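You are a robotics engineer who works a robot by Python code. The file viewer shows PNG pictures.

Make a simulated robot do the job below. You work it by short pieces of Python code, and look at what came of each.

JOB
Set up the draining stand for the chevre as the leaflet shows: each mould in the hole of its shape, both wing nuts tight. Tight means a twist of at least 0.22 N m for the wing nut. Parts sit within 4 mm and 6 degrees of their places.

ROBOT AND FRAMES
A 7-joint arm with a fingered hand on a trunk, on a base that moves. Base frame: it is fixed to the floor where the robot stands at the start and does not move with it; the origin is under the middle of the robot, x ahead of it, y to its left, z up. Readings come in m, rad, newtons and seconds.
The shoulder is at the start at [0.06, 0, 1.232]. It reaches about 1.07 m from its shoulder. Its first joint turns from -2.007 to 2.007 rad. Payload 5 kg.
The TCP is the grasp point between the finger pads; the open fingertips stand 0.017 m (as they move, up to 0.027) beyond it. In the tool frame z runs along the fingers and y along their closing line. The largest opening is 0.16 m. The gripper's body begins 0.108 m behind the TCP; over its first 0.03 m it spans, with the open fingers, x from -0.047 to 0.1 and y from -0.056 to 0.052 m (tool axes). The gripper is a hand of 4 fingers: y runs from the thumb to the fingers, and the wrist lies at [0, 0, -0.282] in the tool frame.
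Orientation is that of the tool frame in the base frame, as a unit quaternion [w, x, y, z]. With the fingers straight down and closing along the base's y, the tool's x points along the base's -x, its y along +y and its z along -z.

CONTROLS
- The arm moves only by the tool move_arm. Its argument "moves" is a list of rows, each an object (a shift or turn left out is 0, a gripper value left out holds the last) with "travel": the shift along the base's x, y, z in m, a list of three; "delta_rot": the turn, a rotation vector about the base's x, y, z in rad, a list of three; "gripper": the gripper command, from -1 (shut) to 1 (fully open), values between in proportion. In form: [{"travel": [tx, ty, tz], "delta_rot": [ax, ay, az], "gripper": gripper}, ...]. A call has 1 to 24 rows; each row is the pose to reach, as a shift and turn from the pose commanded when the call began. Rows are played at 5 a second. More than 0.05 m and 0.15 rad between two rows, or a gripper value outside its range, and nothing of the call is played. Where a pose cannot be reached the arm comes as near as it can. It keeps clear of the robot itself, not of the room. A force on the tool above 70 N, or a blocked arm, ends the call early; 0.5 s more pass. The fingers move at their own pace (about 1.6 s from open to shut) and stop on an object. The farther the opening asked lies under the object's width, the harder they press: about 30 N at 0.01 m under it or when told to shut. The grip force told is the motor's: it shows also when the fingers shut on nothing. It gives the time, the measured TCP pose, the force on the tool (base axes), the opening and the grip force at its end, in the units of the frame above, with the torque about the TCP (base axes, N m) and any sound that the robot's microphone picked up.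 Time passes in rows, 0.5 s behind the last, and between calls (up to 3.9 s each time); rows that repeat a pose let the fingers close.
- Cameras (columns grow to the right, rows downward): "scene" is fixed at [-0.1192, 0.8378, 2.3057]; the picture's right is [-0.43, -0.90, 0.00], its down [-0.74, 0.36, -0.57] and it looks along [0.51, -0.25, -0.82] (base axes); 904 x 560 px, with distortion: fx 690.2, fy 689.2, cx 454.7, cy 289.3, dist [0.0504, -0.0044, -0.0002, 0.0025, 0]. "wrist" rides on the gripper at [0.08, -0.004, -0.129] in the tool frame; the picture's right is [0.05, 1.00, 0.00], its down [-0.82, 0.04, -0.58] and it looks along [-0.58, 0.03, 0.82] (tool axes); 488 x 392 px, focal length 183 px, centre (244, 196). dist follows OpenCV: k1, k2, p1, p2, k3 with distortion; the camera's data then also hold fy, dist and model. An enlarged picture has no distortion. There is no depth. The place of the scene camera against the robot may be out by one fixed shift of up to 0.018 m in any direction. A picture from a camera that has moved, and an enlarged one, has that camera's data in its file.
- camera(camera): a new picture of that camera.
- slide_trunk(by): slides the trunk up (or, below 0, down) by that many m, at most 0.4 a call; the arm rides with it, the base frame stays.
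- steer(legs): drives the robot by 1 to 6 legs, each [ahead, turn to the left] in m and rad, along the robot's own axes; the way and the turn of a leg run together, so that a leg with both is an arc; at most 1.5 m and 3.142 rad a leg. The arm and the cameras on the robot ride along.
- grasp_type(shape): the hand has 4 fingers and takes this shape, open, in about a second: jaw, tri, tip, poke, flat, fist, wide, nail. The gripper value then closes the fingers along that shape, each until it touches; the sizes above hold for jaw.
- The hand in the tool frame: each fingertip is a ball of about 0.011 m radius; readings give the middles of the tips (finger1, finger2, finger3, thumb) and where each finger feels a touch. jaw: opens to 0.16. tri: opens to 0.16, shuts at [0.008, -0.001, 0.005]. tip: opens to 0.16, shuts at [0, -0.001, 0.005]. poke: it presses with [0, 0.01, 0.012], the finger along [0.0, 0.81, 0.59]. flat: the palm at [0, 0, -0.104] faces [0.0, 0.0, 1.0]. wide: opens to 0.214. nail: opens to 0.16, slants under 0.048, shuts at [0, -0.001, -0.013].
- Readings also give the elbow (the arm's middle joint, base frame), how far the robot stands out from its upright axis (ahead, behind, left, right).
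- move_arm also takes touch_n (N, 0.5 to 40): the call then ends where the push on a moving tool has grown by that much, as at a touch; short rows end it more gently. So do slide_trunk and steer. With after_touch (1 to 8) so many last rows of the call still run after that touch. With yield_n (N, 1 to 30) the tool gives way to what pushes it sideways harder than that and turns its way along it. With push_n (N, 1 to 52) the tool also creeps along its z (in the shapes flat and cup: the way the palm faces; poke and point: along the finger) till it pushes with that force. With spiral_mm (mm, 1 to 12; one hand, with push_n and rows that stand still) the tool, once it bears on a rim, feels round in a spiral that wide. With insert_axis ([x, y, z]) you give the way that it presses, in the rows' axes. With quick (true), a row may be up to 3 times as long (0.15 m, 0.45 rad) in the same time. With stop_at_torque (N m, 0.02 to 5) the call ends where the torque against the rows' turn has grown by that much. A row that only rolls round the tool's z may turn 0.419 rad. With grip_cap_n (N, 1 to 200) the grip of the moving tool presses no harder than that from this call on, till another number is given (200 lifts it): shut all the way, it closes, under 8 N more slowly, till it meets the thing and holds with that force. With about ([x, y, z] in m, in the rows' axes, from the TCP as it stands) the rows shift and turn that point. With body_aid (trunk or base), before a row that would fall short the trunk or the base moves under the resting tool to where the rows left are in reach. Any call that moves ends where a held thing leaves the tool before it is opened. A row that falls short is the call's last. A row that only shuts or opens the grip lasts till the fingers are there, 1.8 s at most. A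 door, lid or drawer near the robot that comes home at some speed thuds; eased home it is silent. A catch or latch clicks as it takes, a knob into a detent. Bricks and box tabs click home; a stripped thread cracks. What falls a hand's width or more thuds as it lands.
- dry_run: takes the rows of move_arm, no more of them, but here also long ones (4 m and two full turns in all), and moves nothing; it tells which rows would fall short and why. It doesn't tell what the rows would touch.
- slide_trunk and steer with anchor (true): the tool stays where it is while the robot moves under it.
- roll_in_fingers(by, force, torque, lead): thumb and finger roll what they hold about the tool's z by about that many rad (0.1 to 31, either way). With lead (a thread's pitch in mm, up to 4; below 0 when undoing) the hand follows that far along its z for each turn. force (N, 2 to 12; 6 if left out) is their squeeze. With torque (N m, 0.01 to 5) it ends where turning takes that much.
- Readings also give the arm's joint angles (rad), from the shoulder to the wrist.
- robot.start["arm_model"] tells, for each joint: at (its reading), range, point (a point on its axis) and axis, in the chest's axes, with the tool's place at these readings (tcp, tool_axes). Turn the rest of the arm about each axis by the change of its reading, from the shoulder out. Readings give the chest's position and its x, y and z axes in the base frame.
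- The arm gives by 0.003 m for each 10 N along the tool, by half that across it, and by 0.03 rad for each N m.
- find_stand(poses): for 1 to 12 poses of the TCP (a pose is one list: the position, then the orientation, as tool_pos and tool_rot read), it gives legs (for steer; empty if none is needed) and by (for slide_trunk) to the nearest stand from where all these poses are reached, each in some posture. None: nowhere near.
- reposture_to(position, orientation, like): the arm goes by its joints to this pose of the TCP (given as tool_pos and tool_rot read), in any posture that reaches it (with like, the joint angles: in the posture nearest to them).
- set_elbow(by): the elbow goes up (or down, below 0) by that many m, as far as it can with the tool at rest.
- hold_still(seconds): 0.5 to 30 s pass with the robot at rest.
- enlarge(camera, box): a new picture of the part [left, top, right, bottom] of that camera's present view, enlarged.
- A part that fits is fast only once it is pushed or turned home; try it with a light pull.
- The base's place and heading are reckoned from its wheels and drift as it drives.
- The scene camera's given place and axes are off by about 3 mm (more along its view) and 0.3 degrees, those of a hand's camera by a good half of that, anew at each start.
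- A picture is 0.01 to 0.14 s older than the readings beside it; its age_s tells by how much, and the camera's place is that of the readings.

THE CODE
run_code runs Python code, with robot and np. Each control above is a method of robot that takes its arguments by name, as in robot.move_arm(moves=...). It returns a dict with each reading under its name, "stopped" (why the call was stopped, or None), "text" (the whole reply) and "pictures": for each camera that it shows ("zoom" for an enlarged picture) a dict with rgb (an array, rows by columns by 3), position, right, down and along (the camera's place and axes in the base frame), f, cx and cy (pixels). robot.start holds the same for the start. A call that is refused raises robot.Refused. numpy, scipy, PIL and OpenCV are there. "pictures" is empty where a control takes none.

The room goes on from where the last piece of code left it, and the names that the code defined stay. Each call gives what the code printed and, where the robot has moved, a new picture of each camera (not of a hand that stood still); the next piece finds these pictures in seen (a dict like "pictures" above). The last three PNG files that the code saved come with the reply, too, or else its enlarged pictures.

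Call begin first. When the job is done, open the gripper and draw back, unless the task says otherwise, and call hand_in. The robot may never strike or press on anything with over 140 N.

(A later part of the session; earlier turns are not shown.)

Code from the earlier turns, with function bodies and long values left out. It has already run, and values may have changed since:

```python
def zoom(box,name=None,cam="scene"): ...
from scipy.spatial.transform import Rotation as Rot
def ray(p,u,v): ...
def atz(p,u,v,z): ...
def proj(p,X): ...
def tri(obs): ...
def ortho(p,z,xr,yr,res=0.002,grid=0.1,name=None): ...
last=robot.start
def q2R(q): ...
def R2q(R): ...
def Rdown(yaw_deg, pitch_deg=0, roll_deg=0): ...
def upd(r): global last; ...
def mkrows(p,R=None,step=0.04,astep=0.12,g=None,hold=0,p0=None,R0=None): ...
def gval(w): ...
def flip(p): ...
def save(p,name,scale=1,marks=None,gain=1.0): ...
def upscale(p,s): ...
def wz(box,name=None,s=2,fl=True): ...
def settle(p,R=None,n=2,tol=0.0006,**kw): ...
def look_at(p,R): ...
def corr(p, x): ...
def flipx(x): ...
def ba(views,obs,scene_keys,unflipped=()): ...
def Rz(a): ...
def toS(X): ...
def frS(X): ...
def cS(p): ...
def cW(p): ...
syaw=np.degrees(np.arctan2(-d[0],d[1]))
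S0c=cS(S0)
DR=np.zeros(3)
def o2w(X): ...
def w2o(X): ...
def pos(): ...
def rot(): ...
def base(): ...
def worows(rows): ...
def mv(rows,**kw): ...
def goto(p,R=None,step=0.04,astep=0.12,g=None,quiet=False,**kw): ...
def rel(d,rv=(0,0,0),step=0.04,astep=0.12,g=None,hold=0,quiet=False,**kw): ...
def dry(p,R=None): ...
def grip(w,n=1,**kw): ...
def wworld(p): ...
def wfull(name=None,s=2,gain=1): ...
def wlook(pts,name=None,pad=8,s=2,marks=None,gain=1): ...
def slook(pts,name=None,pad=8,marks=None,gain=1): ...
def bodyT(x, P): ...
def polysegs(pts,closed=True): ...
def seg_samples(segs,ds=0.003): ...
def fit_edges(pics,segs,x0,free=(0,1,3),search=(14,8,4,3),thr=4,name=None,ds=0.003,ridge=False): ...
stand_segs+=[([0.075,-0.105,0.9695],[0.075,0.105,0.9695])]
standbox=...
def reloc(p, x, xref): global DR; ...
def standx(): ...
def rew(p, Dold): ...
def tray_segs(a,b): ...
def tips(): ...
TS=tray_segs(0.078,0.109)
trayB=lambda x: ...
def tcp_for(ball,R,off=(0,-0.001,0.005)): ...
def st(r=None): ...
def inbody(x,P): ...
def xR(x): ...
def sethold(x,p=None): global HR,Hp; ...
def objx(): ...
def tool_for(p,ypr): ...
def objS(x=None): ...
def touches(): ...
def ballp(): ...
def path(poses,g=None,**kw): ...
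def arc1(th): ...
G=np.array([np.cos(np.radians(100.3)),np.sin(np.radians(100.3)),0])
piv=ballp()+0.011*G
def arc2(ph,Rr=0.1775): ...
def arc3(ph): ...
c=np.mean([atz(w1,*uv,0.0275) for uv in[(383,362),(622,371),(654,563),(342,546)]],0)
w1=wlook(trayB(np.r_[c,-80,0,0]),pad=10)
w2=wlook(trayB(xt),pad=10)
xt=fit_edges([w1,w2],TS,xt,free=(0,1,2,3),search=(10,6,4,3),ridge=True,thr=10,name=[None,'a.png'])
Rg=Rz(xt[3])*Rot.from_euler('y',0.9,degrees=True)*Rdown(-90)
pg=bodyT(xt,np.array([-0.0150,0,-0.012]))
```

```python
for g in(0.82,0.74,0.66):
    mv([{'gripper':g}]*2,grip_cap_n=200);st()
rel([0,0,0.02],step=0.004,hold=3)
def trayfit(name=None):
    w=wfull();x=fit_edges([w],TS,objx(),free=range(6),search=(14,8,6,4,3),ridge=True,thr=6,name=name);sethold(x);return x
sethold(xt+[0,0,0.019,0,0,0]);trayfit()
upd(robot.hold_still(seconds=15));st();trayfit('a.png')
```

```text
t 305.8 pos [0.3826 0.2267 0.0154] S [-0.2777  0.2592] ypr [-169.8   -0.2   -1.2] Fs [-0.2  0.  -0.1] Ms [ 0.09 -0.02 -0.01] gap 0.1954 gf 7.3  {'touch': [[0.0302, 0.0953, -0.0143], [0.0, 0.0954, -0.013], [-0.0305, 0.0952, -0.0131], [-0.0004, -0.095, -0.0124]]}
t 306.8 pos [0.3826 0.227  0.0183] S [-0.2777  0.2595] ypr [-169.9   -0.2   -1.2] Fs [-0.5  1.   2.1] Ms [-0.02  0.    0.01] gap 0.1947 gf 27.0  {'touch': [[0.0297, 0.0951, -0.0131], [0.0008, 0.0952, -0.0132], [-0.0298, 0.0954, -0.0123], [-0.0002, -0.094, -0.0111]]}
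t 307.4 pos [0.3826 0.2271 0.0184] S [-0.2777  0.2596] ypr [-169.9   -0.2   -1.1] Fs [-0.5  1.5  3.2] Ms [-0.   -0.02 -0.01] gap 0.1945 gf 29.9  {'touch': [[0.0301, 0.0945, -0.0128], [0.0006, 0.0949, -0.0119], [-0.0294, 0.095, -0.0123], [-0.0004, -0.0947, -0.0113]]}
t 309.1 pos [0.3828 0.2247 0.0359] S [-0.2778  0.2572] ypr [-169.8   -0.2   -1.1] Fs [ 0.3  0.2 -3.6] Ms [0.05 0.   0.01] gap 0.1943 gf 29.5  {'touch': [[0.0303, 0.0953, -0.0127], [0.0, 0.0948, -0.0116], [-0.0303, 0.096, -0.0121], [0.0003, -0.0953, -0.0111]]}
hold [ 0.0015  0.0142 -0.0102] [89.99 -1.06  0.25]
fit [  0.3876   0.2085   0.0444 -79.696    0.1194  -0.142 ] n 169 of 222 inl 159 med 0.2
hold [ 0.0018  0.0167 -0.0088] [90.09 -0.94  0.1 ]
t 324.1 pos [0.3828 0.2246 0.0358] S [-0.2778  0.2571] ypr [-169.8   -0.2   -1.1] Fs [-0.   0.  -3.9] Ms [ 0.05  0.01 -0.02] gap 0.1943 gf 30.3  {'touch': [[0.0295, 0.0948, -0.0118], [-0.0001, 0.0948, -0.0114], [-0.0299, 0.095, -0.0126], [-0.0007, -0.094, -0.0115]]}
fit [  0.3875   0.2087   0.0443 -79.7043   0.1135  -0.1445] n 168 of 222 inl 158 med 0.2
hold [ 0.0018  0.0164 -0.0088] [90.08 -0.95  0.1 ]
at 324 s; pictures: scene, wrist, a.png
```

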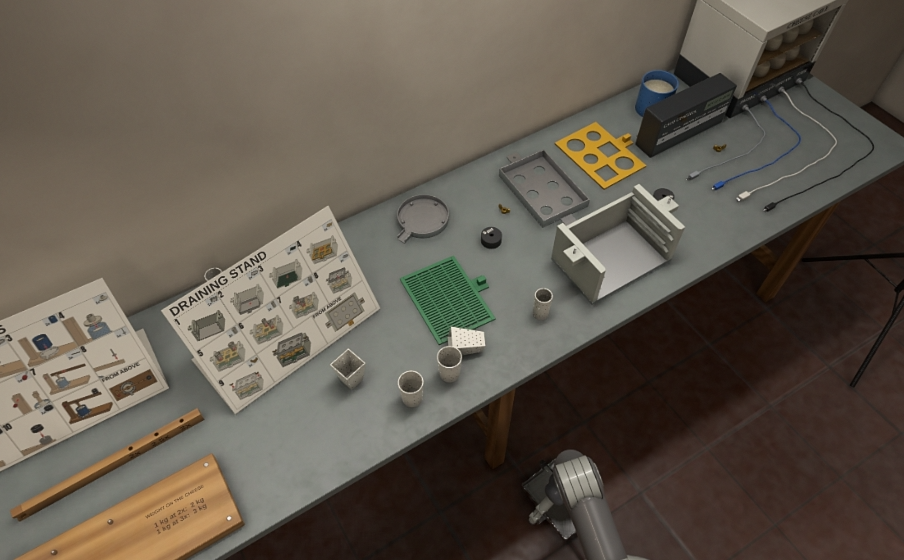

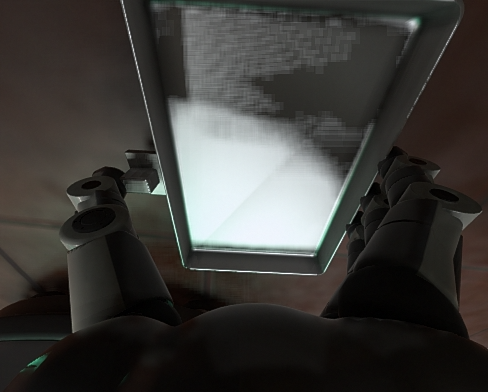

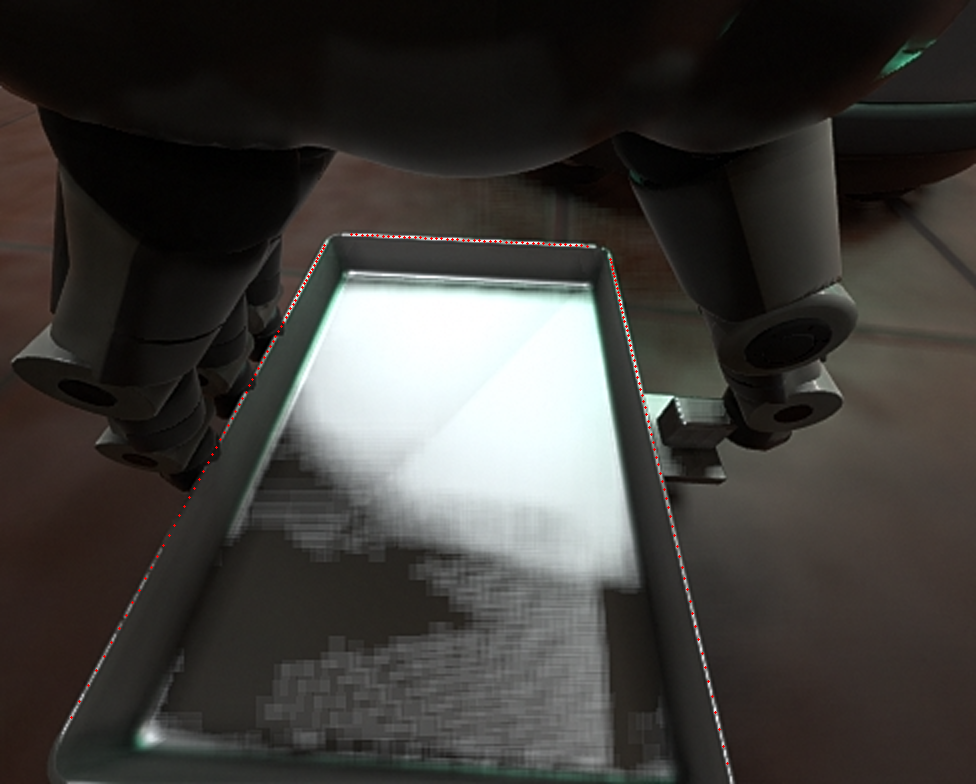

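```python
goto([0.36,0.18,0.12],step=0.015,quiet=True)
p,R=tool_for([0.345,0.10,0.36],[syaw,0,0]);dry(p,R)
goto(p,R,step=0.02,astep=0.07);print(last['elbow']);trayfit()
r=upd(robot.slide_trunk(by=0.3,touch_n=6));st()
wfull('a.png')
e=np.array([atz(S0c,*uv,0.851) for uv in[(450,420),(800,225)]]);print(e)
```

```text
dry: every row is in reach
t 330.8 pos [0.3277 0.0959 0.3505] S [-0.3466  0.1352] ypr [-83.8   0.   -0.6] Fs [-0.6 -0.1 -4.1] Ms [-0.01  0.03 -0.02] gap 0.1944 gf 30.0  {'touch': [[0.0298, 0.0958, -0.0114], [0.0004, 0.0947, -0.0122], [-0.0296, 0.095, -0.0124], [0.0005, -0.0957, -0.0091]]}
[0.0447, 0.287, 0.8444]
fit [ 0.3442  0.0989  0.3598  6.1973 -0.4179  0.2886] n 163 of 222 inl 148 med 0.18
hold [ 0.0013  0.0166 -0.0095] [90.01 -1.06  0.25]
t 350.0 pos [0.3292 0.0964 0.6501] S [-0.345   0.1356] ypr [-83.9   0.   -0.6] Fs [ 0.1  0.1 -3.5] Ms [-0.03  0.06  0.02] gap 0.1935 gf 29.6  {'touch': [[0.0304, 0.0952, -0.0119], [0.0003, 0.095, -0.0108], [-0.0299, 0.0955, -0.0111], [-0.0004, -0.0952, -0.0082]]}
[[ 0.4654  0.5701  0.851 ]
 [ 0.5672 -0.5165  0.851 ]]
at 350 s; pictures: scene, wrist, a.png
```

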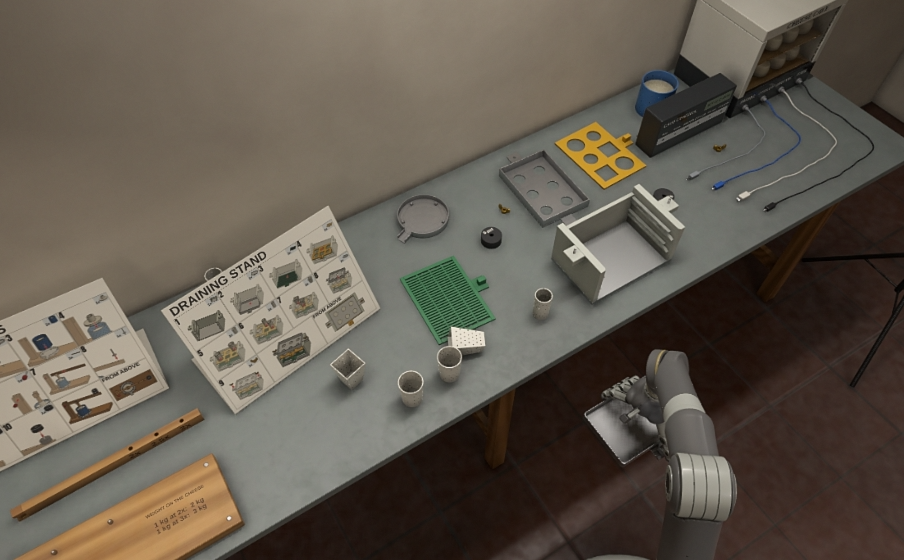

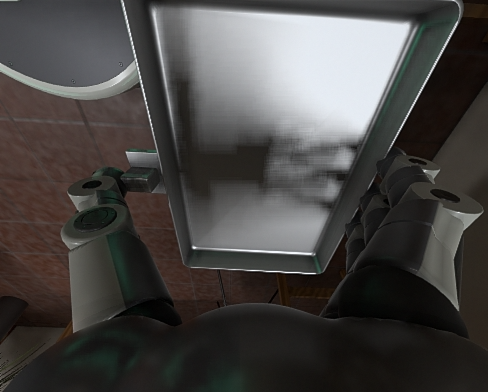

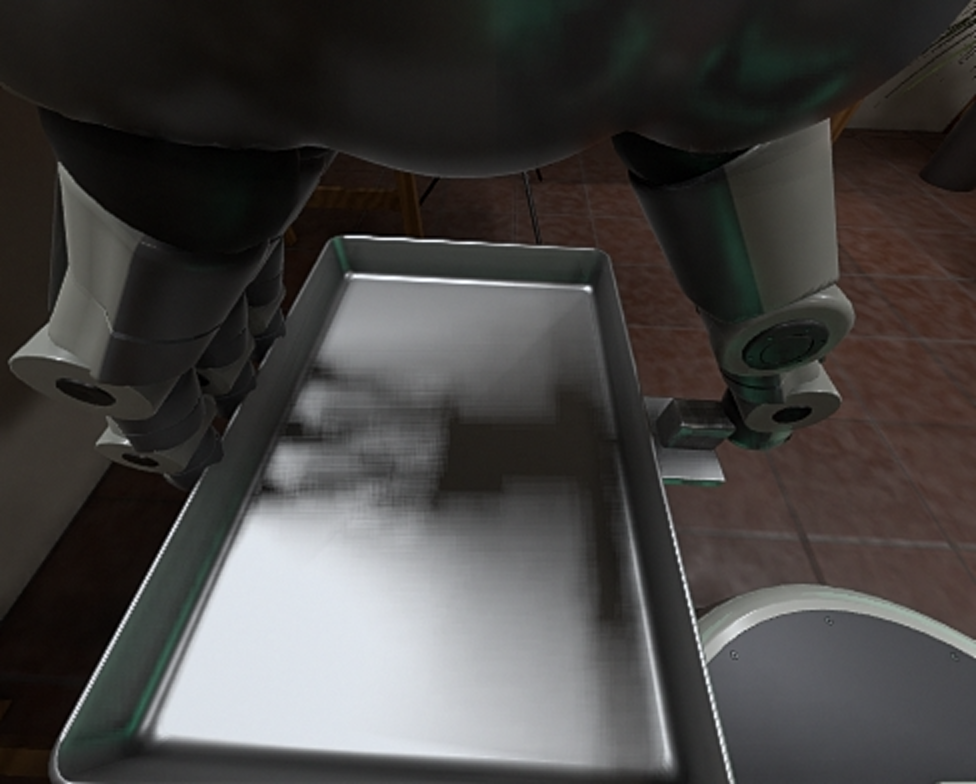

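```python
x=trayfit();print(last['fingertips']);print(inbody(x,tips()))
h=bodyT(x,np.array([-0.11,0,-0.005]))
wlook([h+[0.03,0.03,0],h-[0.03,0.03,0]],'a.png',gain=1.8);
```

```text
fit [ 0.3434  0.0984  0.6589  5.9712 -0.5018  0.5719] n 166 of 222 inl 155 med 0.17
hold [ 0.0004  0.0142 -0.0089] [89.86 -1.15  0.54]
[[0.0299, 0.1053, -0.0032], [0.0009, 0.1058, -0.0043], [-0.03, 0.1056, -0.0039], [0.0, -0.1065, -0.0052]]
[[ 0.0909  0.0296 -0.0078]
 [ 0.0915  0.0006 -0.0065]
 [ 0.0913 -0.0303 -0.0066]
 [-0.1208 -0.0007 -0.0013]]
at 350 s; pictures: a.png
```

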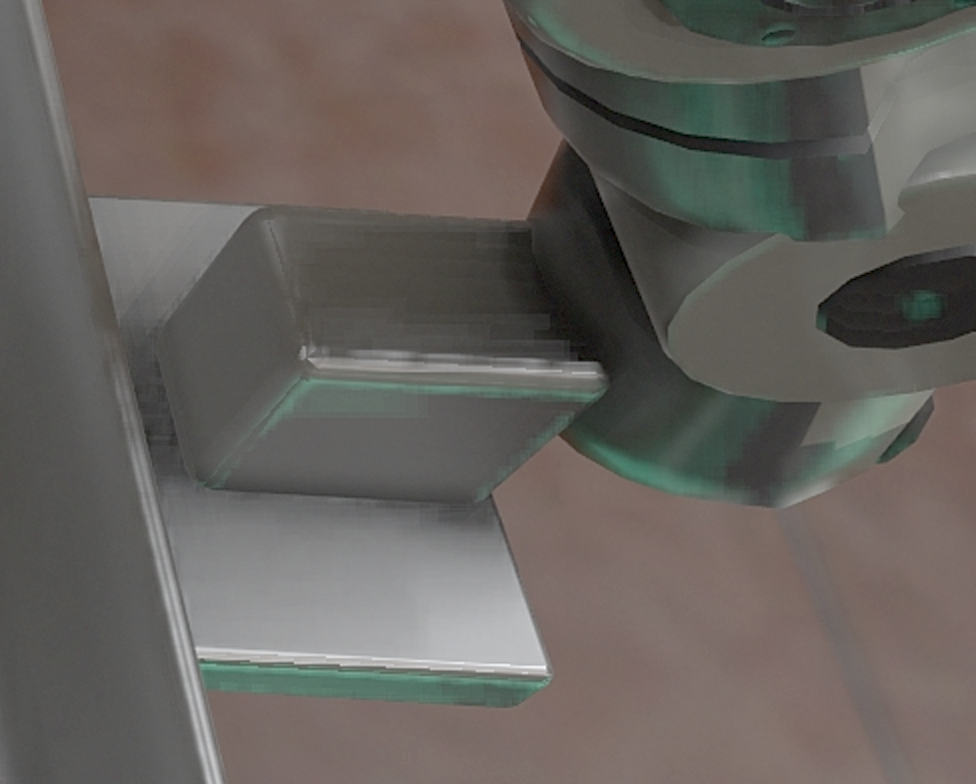

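```python
r=upd(robot.slide_trunk(by=0.25,touch_n=6));st()
r=upd(robot.slide_trunk(by=0.2,touch_n=6));st()
x=trayfit();print(inbody(x,tips()))
if last['grasp_force']>20 and x[2]>1.09:
    r=upd(robot.steer(legs=[[0.17,0]],touch_n=10));st();print(base())
    x=trayfit('a.png');print(inbody(x,tips()),objS())
```

```text
t 366.2 pos [0.3279 0.0965 0.9003] S [-0.3463  0.1357] ypr [-83.9   0.   -0.6] Fs [-1.  -0.5 -3.7] Ms [ 0.02 -0.    0.04] gap 0.1935 gf 29.9  {'touch': [[0.0298, 0.0943, -0.0111], [0.0001, 0.0956, -0.0114], [-0.0308, 0.095, -0.0106], [-0.0005, -0.0955, -0.0095]]}
t 379.2 pos [0.328  0.0955 1.0999] S [-0.3463  0.1347] ypr [-83.9   0.   -0.6] Fs [ 0.   0.3 -3.8] Ms [0.01 0.08 0.01] gap 0.195 gf 29.7  {'touch': [[0.0307, 0.0955, -0.0105], [-0.0007, 0.095, -0.0101], [-0.0301, 0.0952, -0.0107], [0.0002, -0.0945, -0.0089]]}
fit [ 0.3436  0.1     1.108   6.1037 -0.6193  0.3833] n 158 of 222 inl 141 med 0.26
hold [ 0.0029  0.0159 -0.0083] [89.99 -1.27  0.35]
[[ 0.0883  0.027  -0.0066]
 [ 0.0895 -0.0034 -0.006 ]
 [ 0.0893 -0.0326 -0.0057]
 [-0.1208 -0.0027 -0.0005]]
t 383.1 pos [0.4972 0.1219 1.1015] S [-0.1752  0.1425] ypr [-83.8   0.   -0.6] Fs [ 0.3 -0.2 -4.8] Ms [-0.    0.07  0.04] gap 0.195 gf 29.8  {'touch': [[0.0293, 0.095, -0.0099], [0.0004, 0.0958, -0.0107], [-0.0303, 0.0946, -0.0109], [0.0002, -0.0949, -0.0087]]}
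[0.0321 0.3583 9.3982]
fit [ 0.5121  0.1257  1.1086  6.2017 -0.7701  0.4495] n 171 of 222 inl 159 med 0.18
hold [ 0.0022  0.0151 -0.0072] [90.01 -1.42  0.41]
[[ 0.0891  0.0276 -0.0058]
 [ 0.0903 -0.0028 -0.0053]
 [ 0.0901 -0.032  -0.0049]
 [-0.12   -0.002   0.0008]] [-0.16    0.1447  1.1086 -0.0809 -0.7701  0.4495]
at 383 s; pictures: scene, wrist, a.png
```

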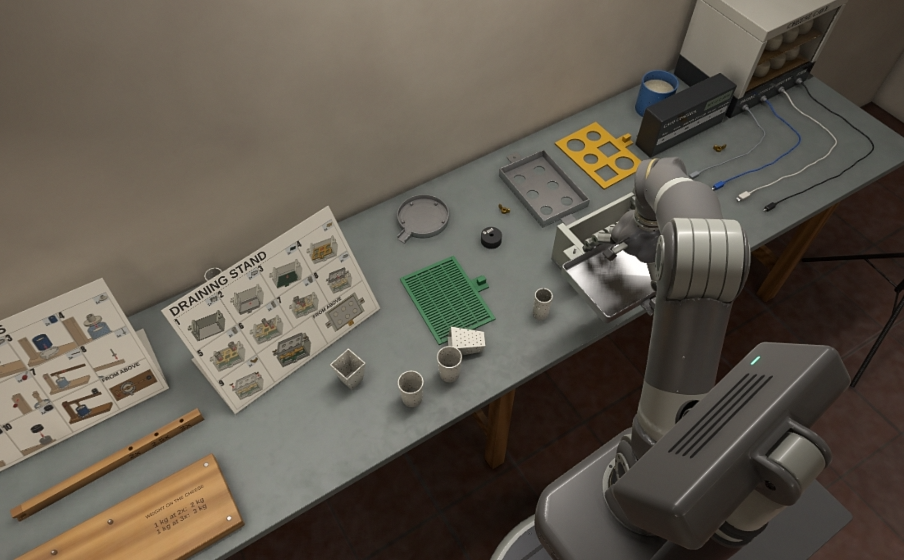

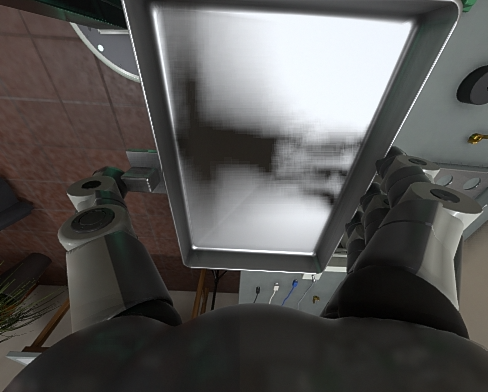

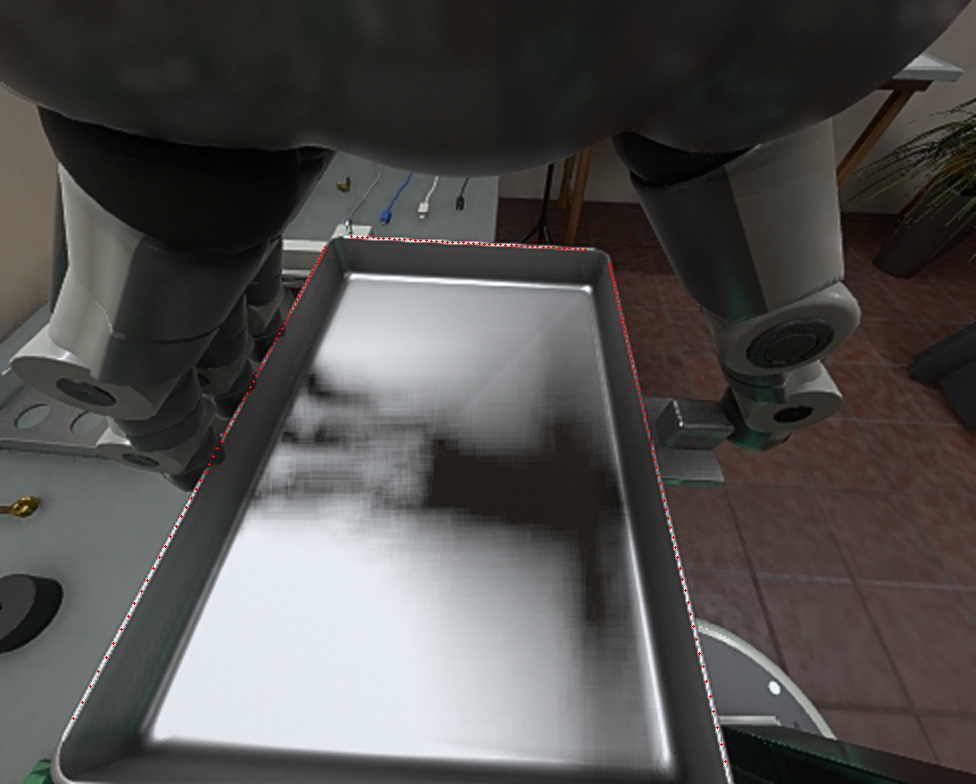

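```python
x=objx()
s=slook(trayB(x),pad=15)
TSv=[([0.078,0.03,0],[0.078,0.099,0]),([-0.078,0.01,0],[-0.078,0.099,0]),([-0.068,0.109,0],[0.068,0.109,0])]
xs_=fit_edges([s],TSv,x,search=(30,20,10,6,4,3),ridge=True,thr=10,name='a.png',ds=0.002);print(x)
```

```text
fit [ 0.5123  0.1317  1.1086  6.1521 -0.7701  0.4495] n 136 of 146 inl 87 med 0.31
[ 0.5121  0.1257  1.1086  6.2017 -0.7701  0.4495]
at 383 s; pictures: a.png
```

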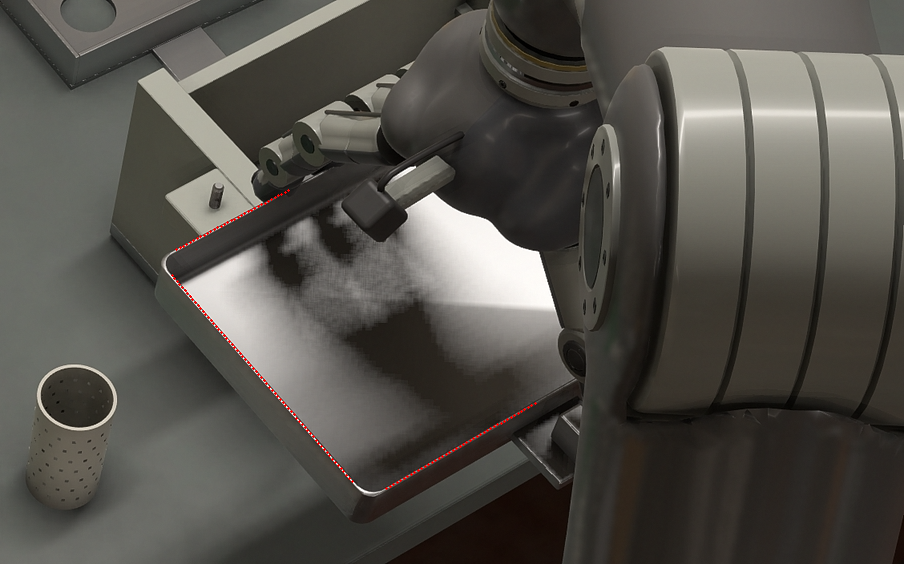

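```python
reloc(None,x,xs_)
p,R=tool_for(frS([-0.178,0,1.10]),[syaw,0,0]);goto(p,R,step=0.015,quiet=True)
p,R=tool_for(frS([-0.178,0,0.895]),[syaw,0,0]);goto(p,R,step=0.015)
x=trayfit();print(inbody(x,tips())[3],objS())
w=wfull()
s=slook(np.r_[trayB(x),standbox[:4]],pad=10)
xs_=fit_edges([s],TSv,x,search=(10,6,4,3),ridge=True,thr=10,name='b.png',ds=0.002);print(objS(xs_))
save(w,'a.png',marks=frS([[-0.0843,-0.1296,0.99],[-0.0843,-0.117,0.99],[-0.078,-0.1118,0.99],[-0.0843,-0.1296,0.862],[-0.0785,-0.1043,0.947],[-0.078,-0.1045,0.898],[-0.062,-0.1045,0.9633]]),gain=1.3)
```

```text
DR [ 0.0132  0.0079 -0.5062]
t 388.9 pos [ 0.4965 -0.0238  0.8872] S [-0.1919 -0.0023] ypr [-84.   -0.7  -1.4] Fs [ 0.   0.2 -3. ] Ms [-0.03  0.06  0.01] gap 0.1944 gf 29.9  {'touch': [[0.0301, 0.0945, -0.0103], [0.0004, 0.0944, -0.0104], [-0.0299, 0.0958, -0.0099], [0.0005, -0.0954, -0.0093]]}
fit [ 0.5116 -0.0209  0.8938  6.1853  0.1299 -0.4316] n 162 of 222 inl 147 med 0.21
hold [ 0.0013  0.0152 -0.007 ] [90.2  -1.29  0.21]
[-0.1201 -0.0007  0.0008] [-0.1765 -0.001   0.8938 -0.0973  0.1299 -0.4316]
fit [ 0.5126 -0.0227  0.8938  6.253   0.1299 -0.4316] n 66 of 146 inl 51 med 0.04
[-0.1758 -0.003   0.8938 -0.0296  0.1299 -0.4316]
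at 389 s; pictures: scene, wrist, b.png, a.png
```

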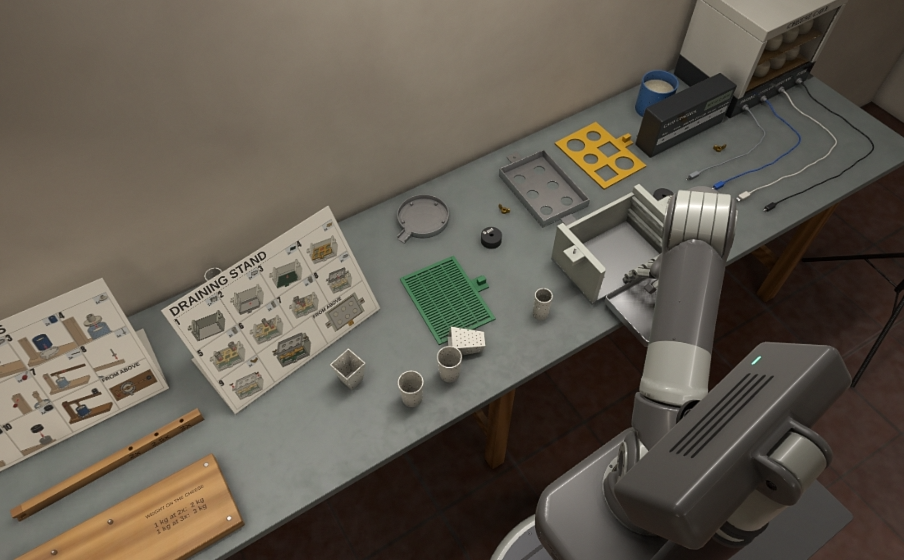

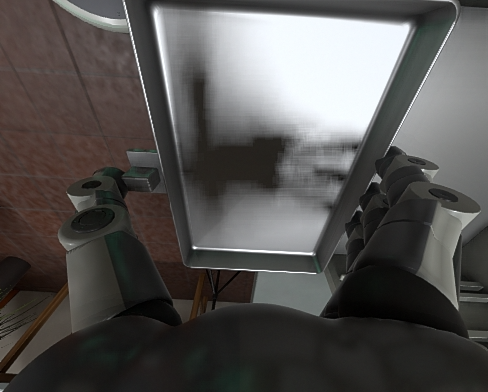

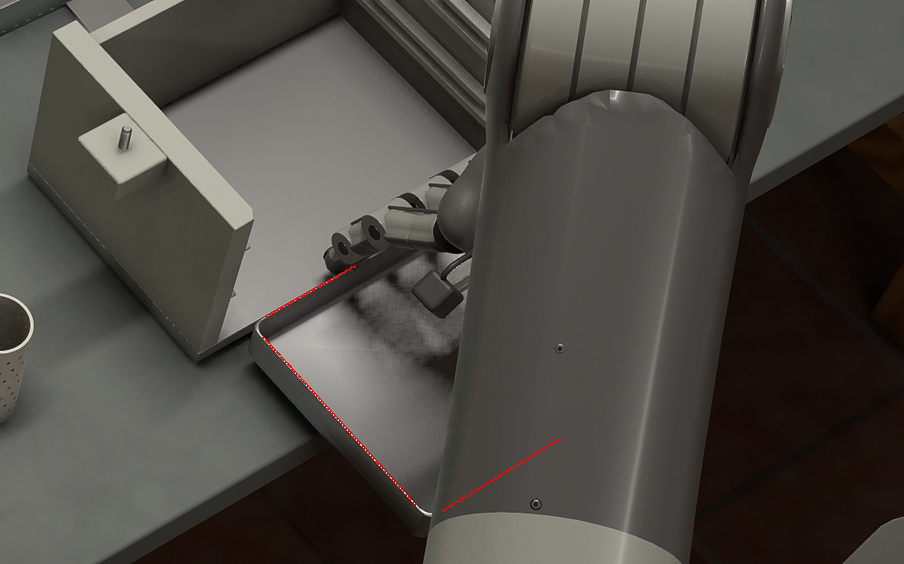

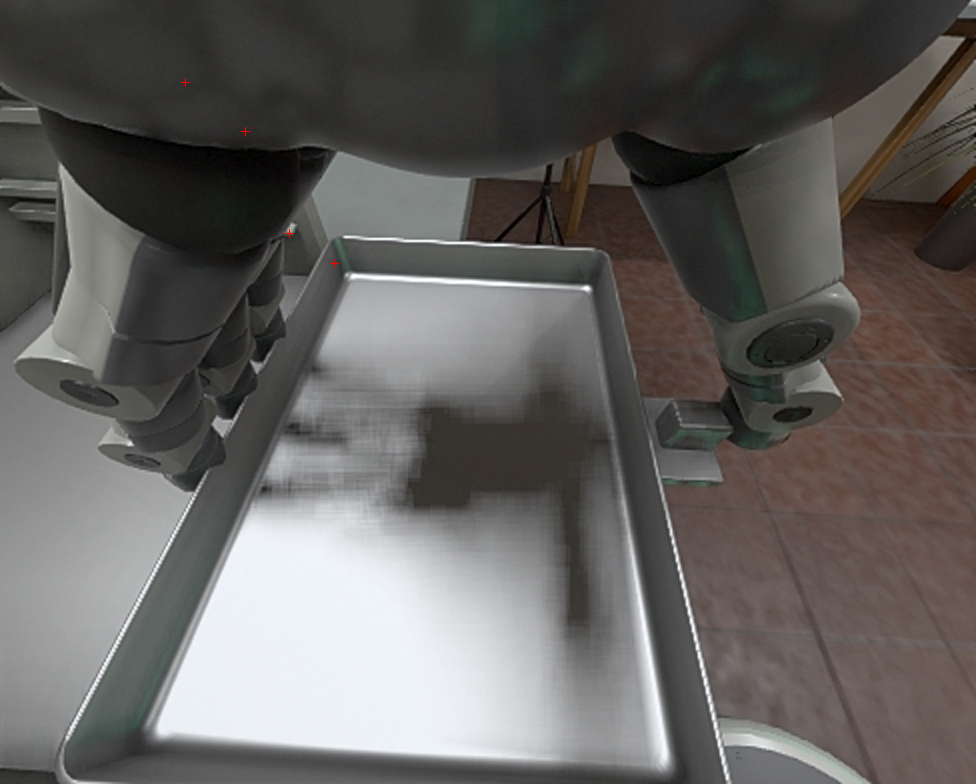

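```python
def dS(u,v,z=0): return Rz(syaw).apply([u,v,z])
rel(dS(0.002,0.002,-0.0012),(dS(1,0)*np.radians(0.4)),hold=1);print(objS())
rel(dS(0.03,0),step=0.003,touch_n=3);print(objS())
x=trayfit('a.png');print(objS())
```

```text
t 389.4 pos [ 0.4972 -0.022   0.8865] S [-0.191  -0.0005] ypr [-83.9  -0.2  -1.2] Fs [ 0.3  0.6 -3.7] Ms [-0.03  0.04  0.  ] gap 0.1944 gf 29.9  {'touch': [[0.0303, 0.0954, -0.0112], [-0.0004, 0.0954, -0.0094], [-0.0295, 0.0948, -0.0096], [0.0003, -0.0954, -0.009]]}
[-0.1757  0.0007  0.8932  0.0599 -0.0609  0.0456]
t 391.8 pos [ 0.5253 -0.0189  0.886 ] S [-0.1628 -0.0005] ypr [-83.9  -0.1  -1.3] Fs [-0.1  0.4 -4.7] Ms [0.04 0.07 0.  ] gap 0.1944 gf 30.4  {'touch': [[0.0303, 0.0951, -0.0113], [-0.0002, 0.0951, -0.0099], [-0.0299, 0.0951, -0.0099], [0.0004, -0.0952, -0.009]]}
[-0.1474  0.0008  0.8926  0.0589  0.0149  0.1315]
fit [ 0.5408 -0.016   0.8944  6.1566  0.0303 -0.0076] n 162 of 222 inl 148 med 0.19
hold [ 0.0011  0.0156 -0.0088] [90.01 -1.27  0.08]
[-0.147   0.0006  0.8944 -0.126   0.0303 -0.0076]
at 392 s; pictures: scene, wrist, a.png
```

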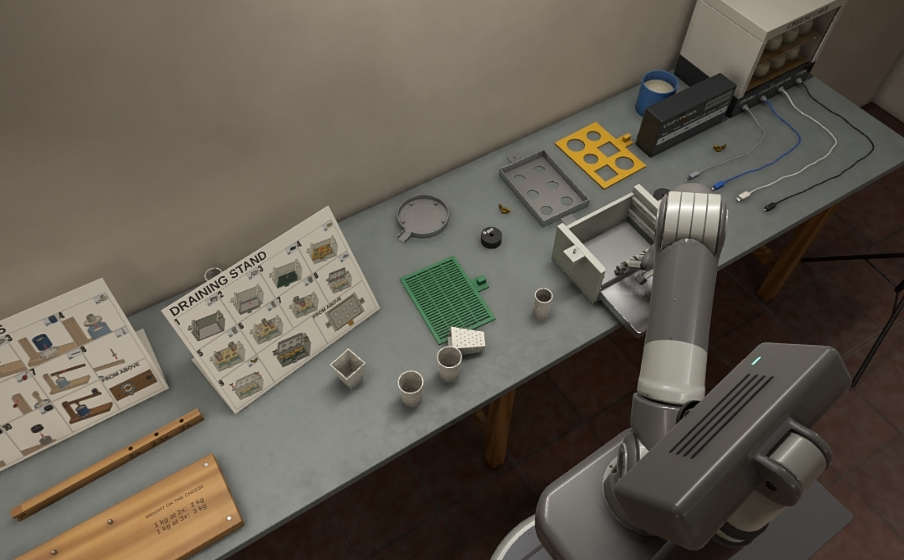

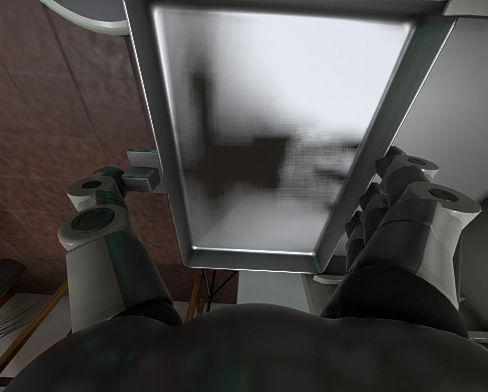

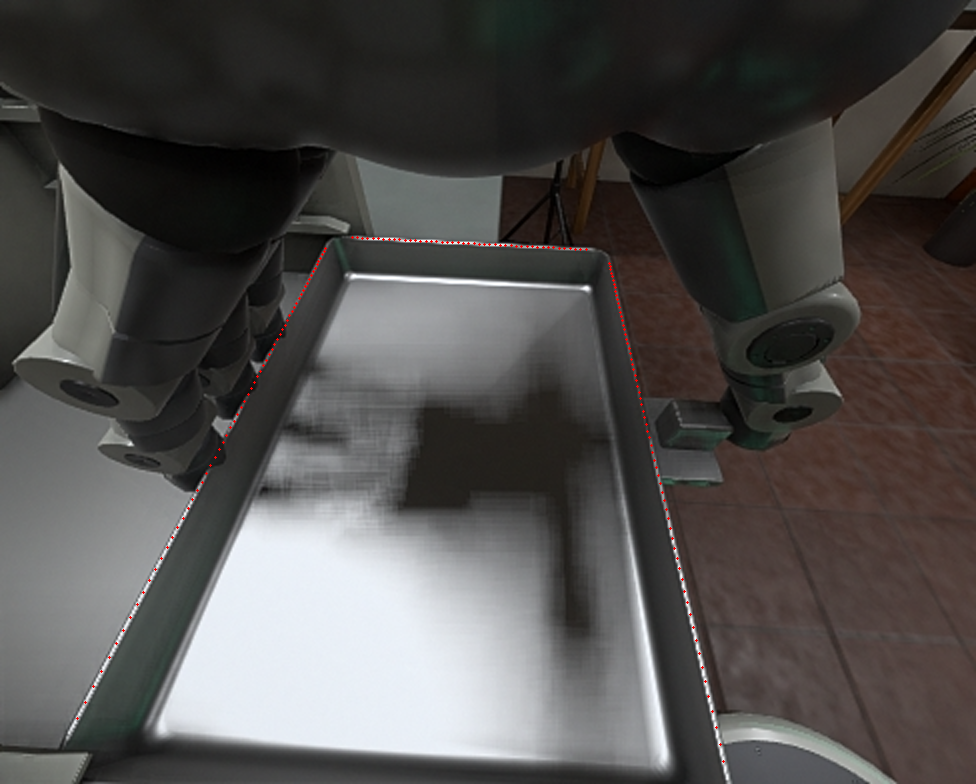

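```python
r=rel(dS(0.048,0,-0.001),step=0.004,touch_n=4);print(objS())
if not r['stopped']:
    r=rel(dS(-0.050-objS()[0],0),step=0.004,touch_n=4);print(objS())
x=trayfit('a.png');print(objS())
```

```text
t 394.9 pos [ 0.5734 -0.0146  0.8876] S [-0.1145 -0.0015] ypr [-83.9  -0.1  -1.3] Fs [ 0.3  0.3 -3.9] Ms [-0.02  0.05  0.02] gap 0.1936 gf 29.7  {'touch': [[0.0303, 0.0948, -0.0115], [-0.0003, 0.095, -0.0111], [-0.0303, 0.0945, -0.0105], [0.0005, -0.0948, -0.0077]]}
[-0.0987 -0.0004  0.896  -0.126   0.0303 -0.0076]
t 398.0 pos [ 0.6211 -0.0091  0.8876] S [-0.0664 -0.0013] ypr [-84.   -0.   -1.2] Fs [ 0.3  0.2 -4. ] Ms [-0.02  0.02  0.03] gap 0.1935 gf 29.8  {'touch': [[0.0301, 0.0957, -0.0106], [0.0002, 0.0941, -0.0099], [-0.0303, 0.0953, -0.0094], [0.0002, -0.0944, -0.0086]]}
[-0.0506 -0.0002  0.8961 -0.2885 -0.0552  0.0669]
fit [ 0.6328 -0.0095  0.894   5.6418 -3.4446 -0.8756] n 154 of 222 inl 108 med 0.72
hold [-0.0016  0.0114 -0.0066] [89.66 -4.66 -0.86]
[-0.0549 -0.003   0.894  -0.6408 -3.4446 -0.8756]
at 398 s; pictures: scene, wrist, a.png
```

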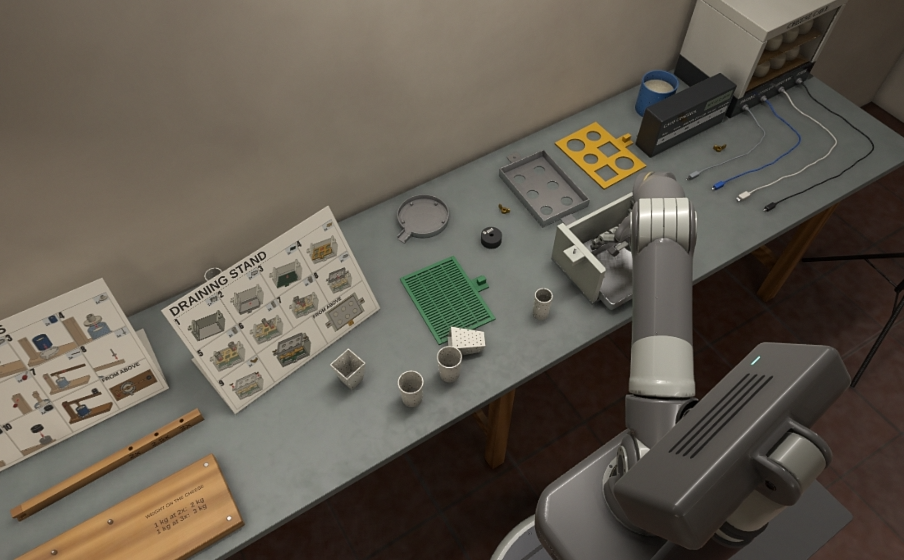

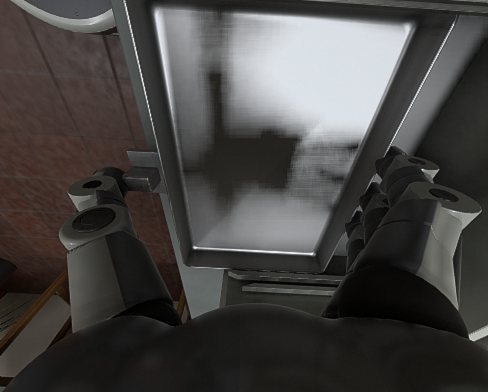

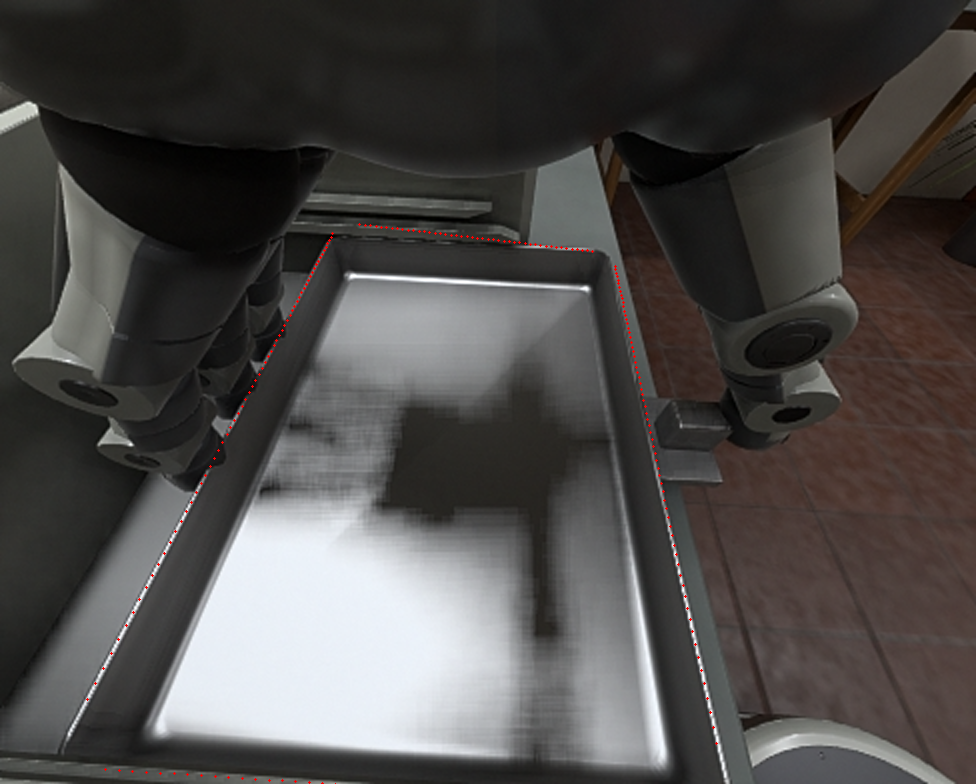

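```python
for i in range(6):
    rel([0,0,-0.0015],hold=2)
    if last.get('mean force',last['force'])[2]>-1.5: break
mv([{'gripper':0.95}]*3);st()
rel([0,0,0.16],step=0.01,touch_n=5)
goto(frS([-0.12,0,1.12]),Rdown(syaw,-5),quiet=True);look_at(frS([-0.08,0,1.12]),Rdown(syaw,-5))
def relocS(name=None,search=(25,14,8,4,3)):
    w=wlook(standbox,pad=15);x=fit_edges([w],stand_segs,standx(),search=search,name=name);D0=DR.copy();reloc(w,x,standx());return rew(w,D0)
w=relocS('a.png')
```

```text
t 398.6 pos [ 0.6209 -0.0119  0.8839] S [-0.0669 -0.004 ] ypr [-83.9  -0.2  -1.4] Fs [-0.1  0.1 -4.1] Ms [-0.01  0.04 -0.02] gap 0.1935 gf 29.7  {'touch': [[0.0306, 0.0946, -0.0117], [0.0005, 0.0952, -0.0103], [-0.0297, 0.095, -0.0092], [-0.0006, -0.0948, -0.0085]]}
t 399.3 pos [ 0.6223 -0.0093  0.8834] S [-0.0652 -0.0016] ypr [-83.9  -0.3  -1.4] Fs [ 0.4  0.1 -3.8] Ms [ 0.03  0.03 -0.01] gap 0.1934 gf 30.1  {'touch': [[0.0289, 0.0949, -0.0114], [0.0003, 0.0953, -0.0097], [-0.0303, 0.0948, -0.0105], [0.0011, -0.0949, -0.008]]}
t 400.2 pos [ 0.6209 -0.0089  0.8831] S [-0.0666 -0.0011] ypr [-83.9  -0.2  -1.2] Fs [-0.2 -0.1 -2.8] Ms [0.01 0.05 0.05] gap 0.1934 gf 29.8  {'touch': [[0.03, 0.0955, -0.0113], [0.0002, 0.0947, -0.0093], [-0.03, 0.0943, -0.0104], [-0.0003, -0.0947, -0.0076]]}
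t 400.9 pos [ 0.621  -0.0089  0.883 ] S [-0.0665 -0.0011] ypr [-83.9  -0.1  -1.3] Fs [-0.4  0.7 -0.2] Ms [-0.01  0.04  0.02] gap 0.1934 gf 30.2  {'touch': [[0.0301, 0.0946, -0.0115], [0.0004, 0.0949, -0.0098], [-0.0299, 0.0949, -0.0102], [0.0002, -0.0946, -0.0081]]}
t 402.5 pos [ 0.621  -0.0091  0.8814] S [-0.0665 -0.0013] ypr [-83.9  -0.2  -1.2] Fs [-0.1  0.2  0.7] Ms [0.   0.   0.01] gap 0.2101 gf 0.0  
t 409.3 pos [ 0.6243 -0.0074  1.0416] S [-0.0631  0.    ] ypr [-83.9  -0.2  -1.1] Fs [ 0.5 -0.7 -0.3] Ms [-0.   -0.01  0.  ] gap 0.2073 gf 0.1  
t 414.0 pos [ 0.6064 -0.0112  1.1188] S [-0.0813 -0.0017] ypr [6.5 5.  0.1] Fs [-0.2 -0.1 -0.3] Ms [-0.   -0.02 -0.01] gap 0.2073 gf 0.1  
fit [0.6862 0.0014 0.     6.1797 0.     0.    ] n 348 of 348 inl 346 med 0.29
DR [ 0.014   0.0047 -0.4033]
at 414 s; pictures: scene, wrist, a.png
```

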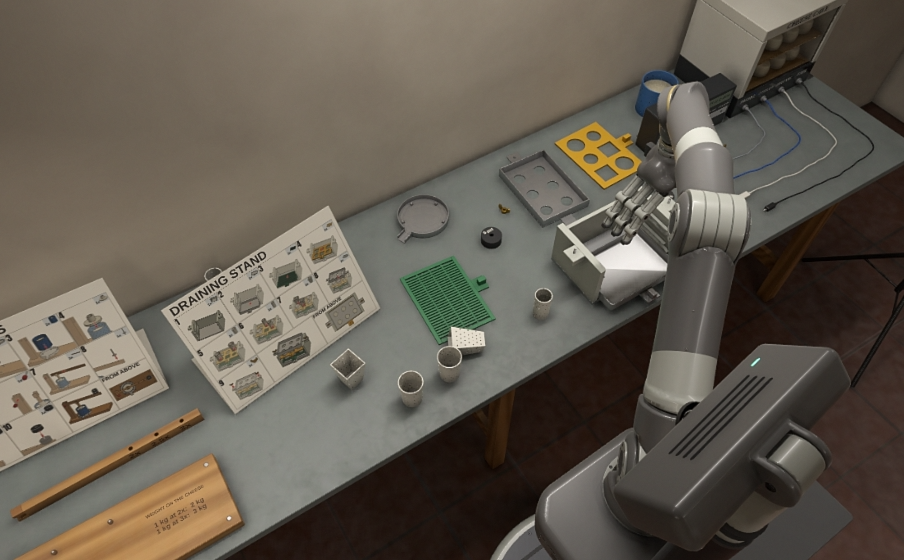

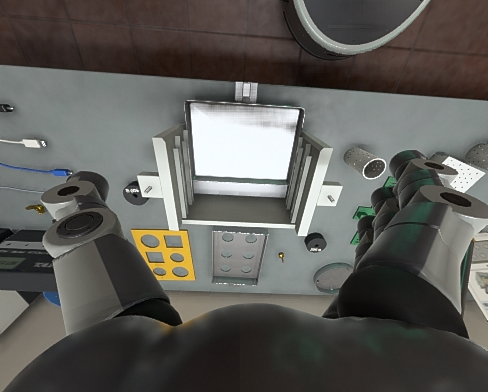

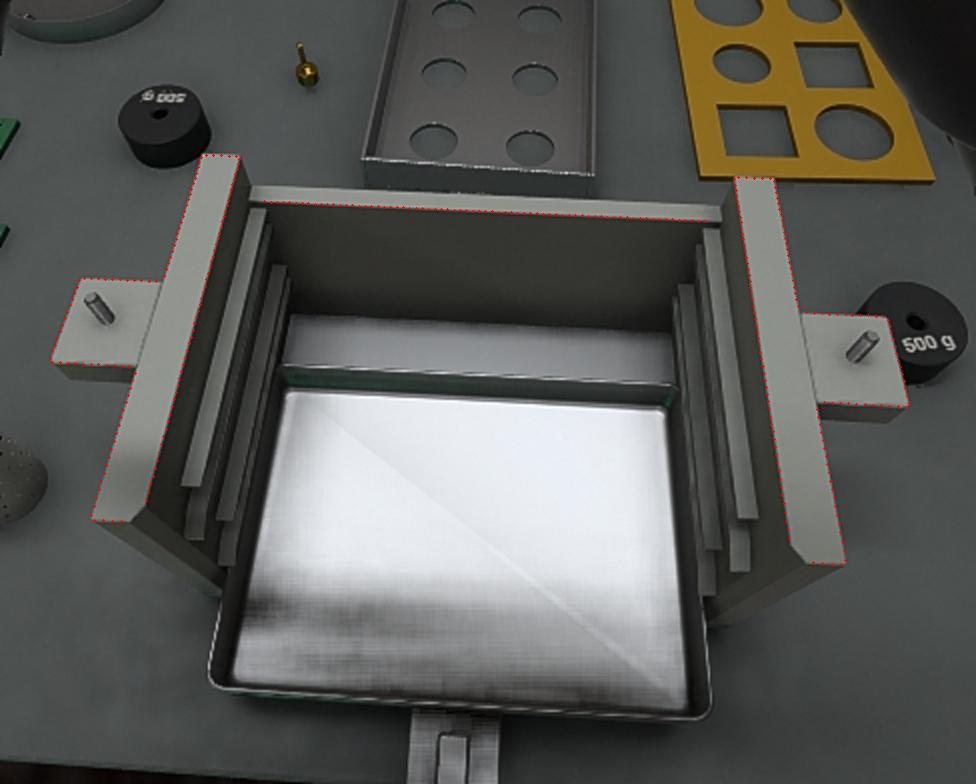

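```python
print(toS(atz(w,480,374,0.890)),toS(atz(w,460,704,0.890)))
upd(robot.grasp_type(shape='jaw'));grip(0.006);f3=np.array(last['fingertips'][2]);print(f3)
Rg=Rdown(syaw);p=frS([-0.186,0,0.885])-Rg.apply(f3)
goto(p+[0,0,0.12],Rg,quiet=True);goto(p+[0,0,0.02],Rg,quiet=True);settle(p+[0,0,0.02],Rg);goto(p,Rg,step=0.005,touch_n=4);settle(p,Rg)
print(toS(tips()[2]))
r=rel(dS(0.050,0),step=0.004,touch_n=6);print(toS(tips()[2]))
wfull('a.png',gain=1.3);
```

```text
[ 0.0294 -0.002   0.89  ] [-0.1276 -0.0012  0.89  ]
t 418.4 pos [ 0.6074 -0.0133  1.1188] S [-0.0806 -0.0039] ypr [6.6 5.  0.1] Fs [ 0. -0.  0.] Ms [-0.03  0.03  0.  ] gap 0.0054 gf 0.0  
[-0.0303  0.0135  0.0058]
t 421.9 pos [ 0.4749 -0.0363  0.9106] S [-0.2147 -0.0123] ypr [6.2 0.  0. ] Fs [ 0.4  1.1 -1. ] Ms [-0.06 -0.02  0.01] gap 0.0053 gf 0.0  
t 423.2 pos [ 0.4755 -0.0362  0.8898] S [-0.2141 -0.0123] ypr [6.2 0.  0. ] Fs [-0.1  0.2 -0.3] Ms [ 0.02 -0.    0.  ] gap 0.0053 gf 0.1  
t 424.2 pos [ 0.4735 -0.0364  0.8895] S [-0.2162 -0.0123] ypr [6.2 0.  0. ] Fs [-0.   0.6 -0.4] Ms [-0.01  0.01 -0.01] gap 0.0053 gf 0.0  
[-0.1858  0.0012  0.8837]
t 427.1 pos [ 0.5239 -0.0333  0.8905] S [-0.1657 -0.0147] ypr [6.2 0.  0. ] Fs [-1.2  0.4 -0.3] Ms [-0.02  0.04 -0.01] gap 0.0053 gf 0.0  {'touch': [None, None, [-0.0405, 0.0162, 0.0035], None]}
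[-0.1354 -0.0012  0.8847]
at 427 s; pictures: scene, wrist, a.png
```

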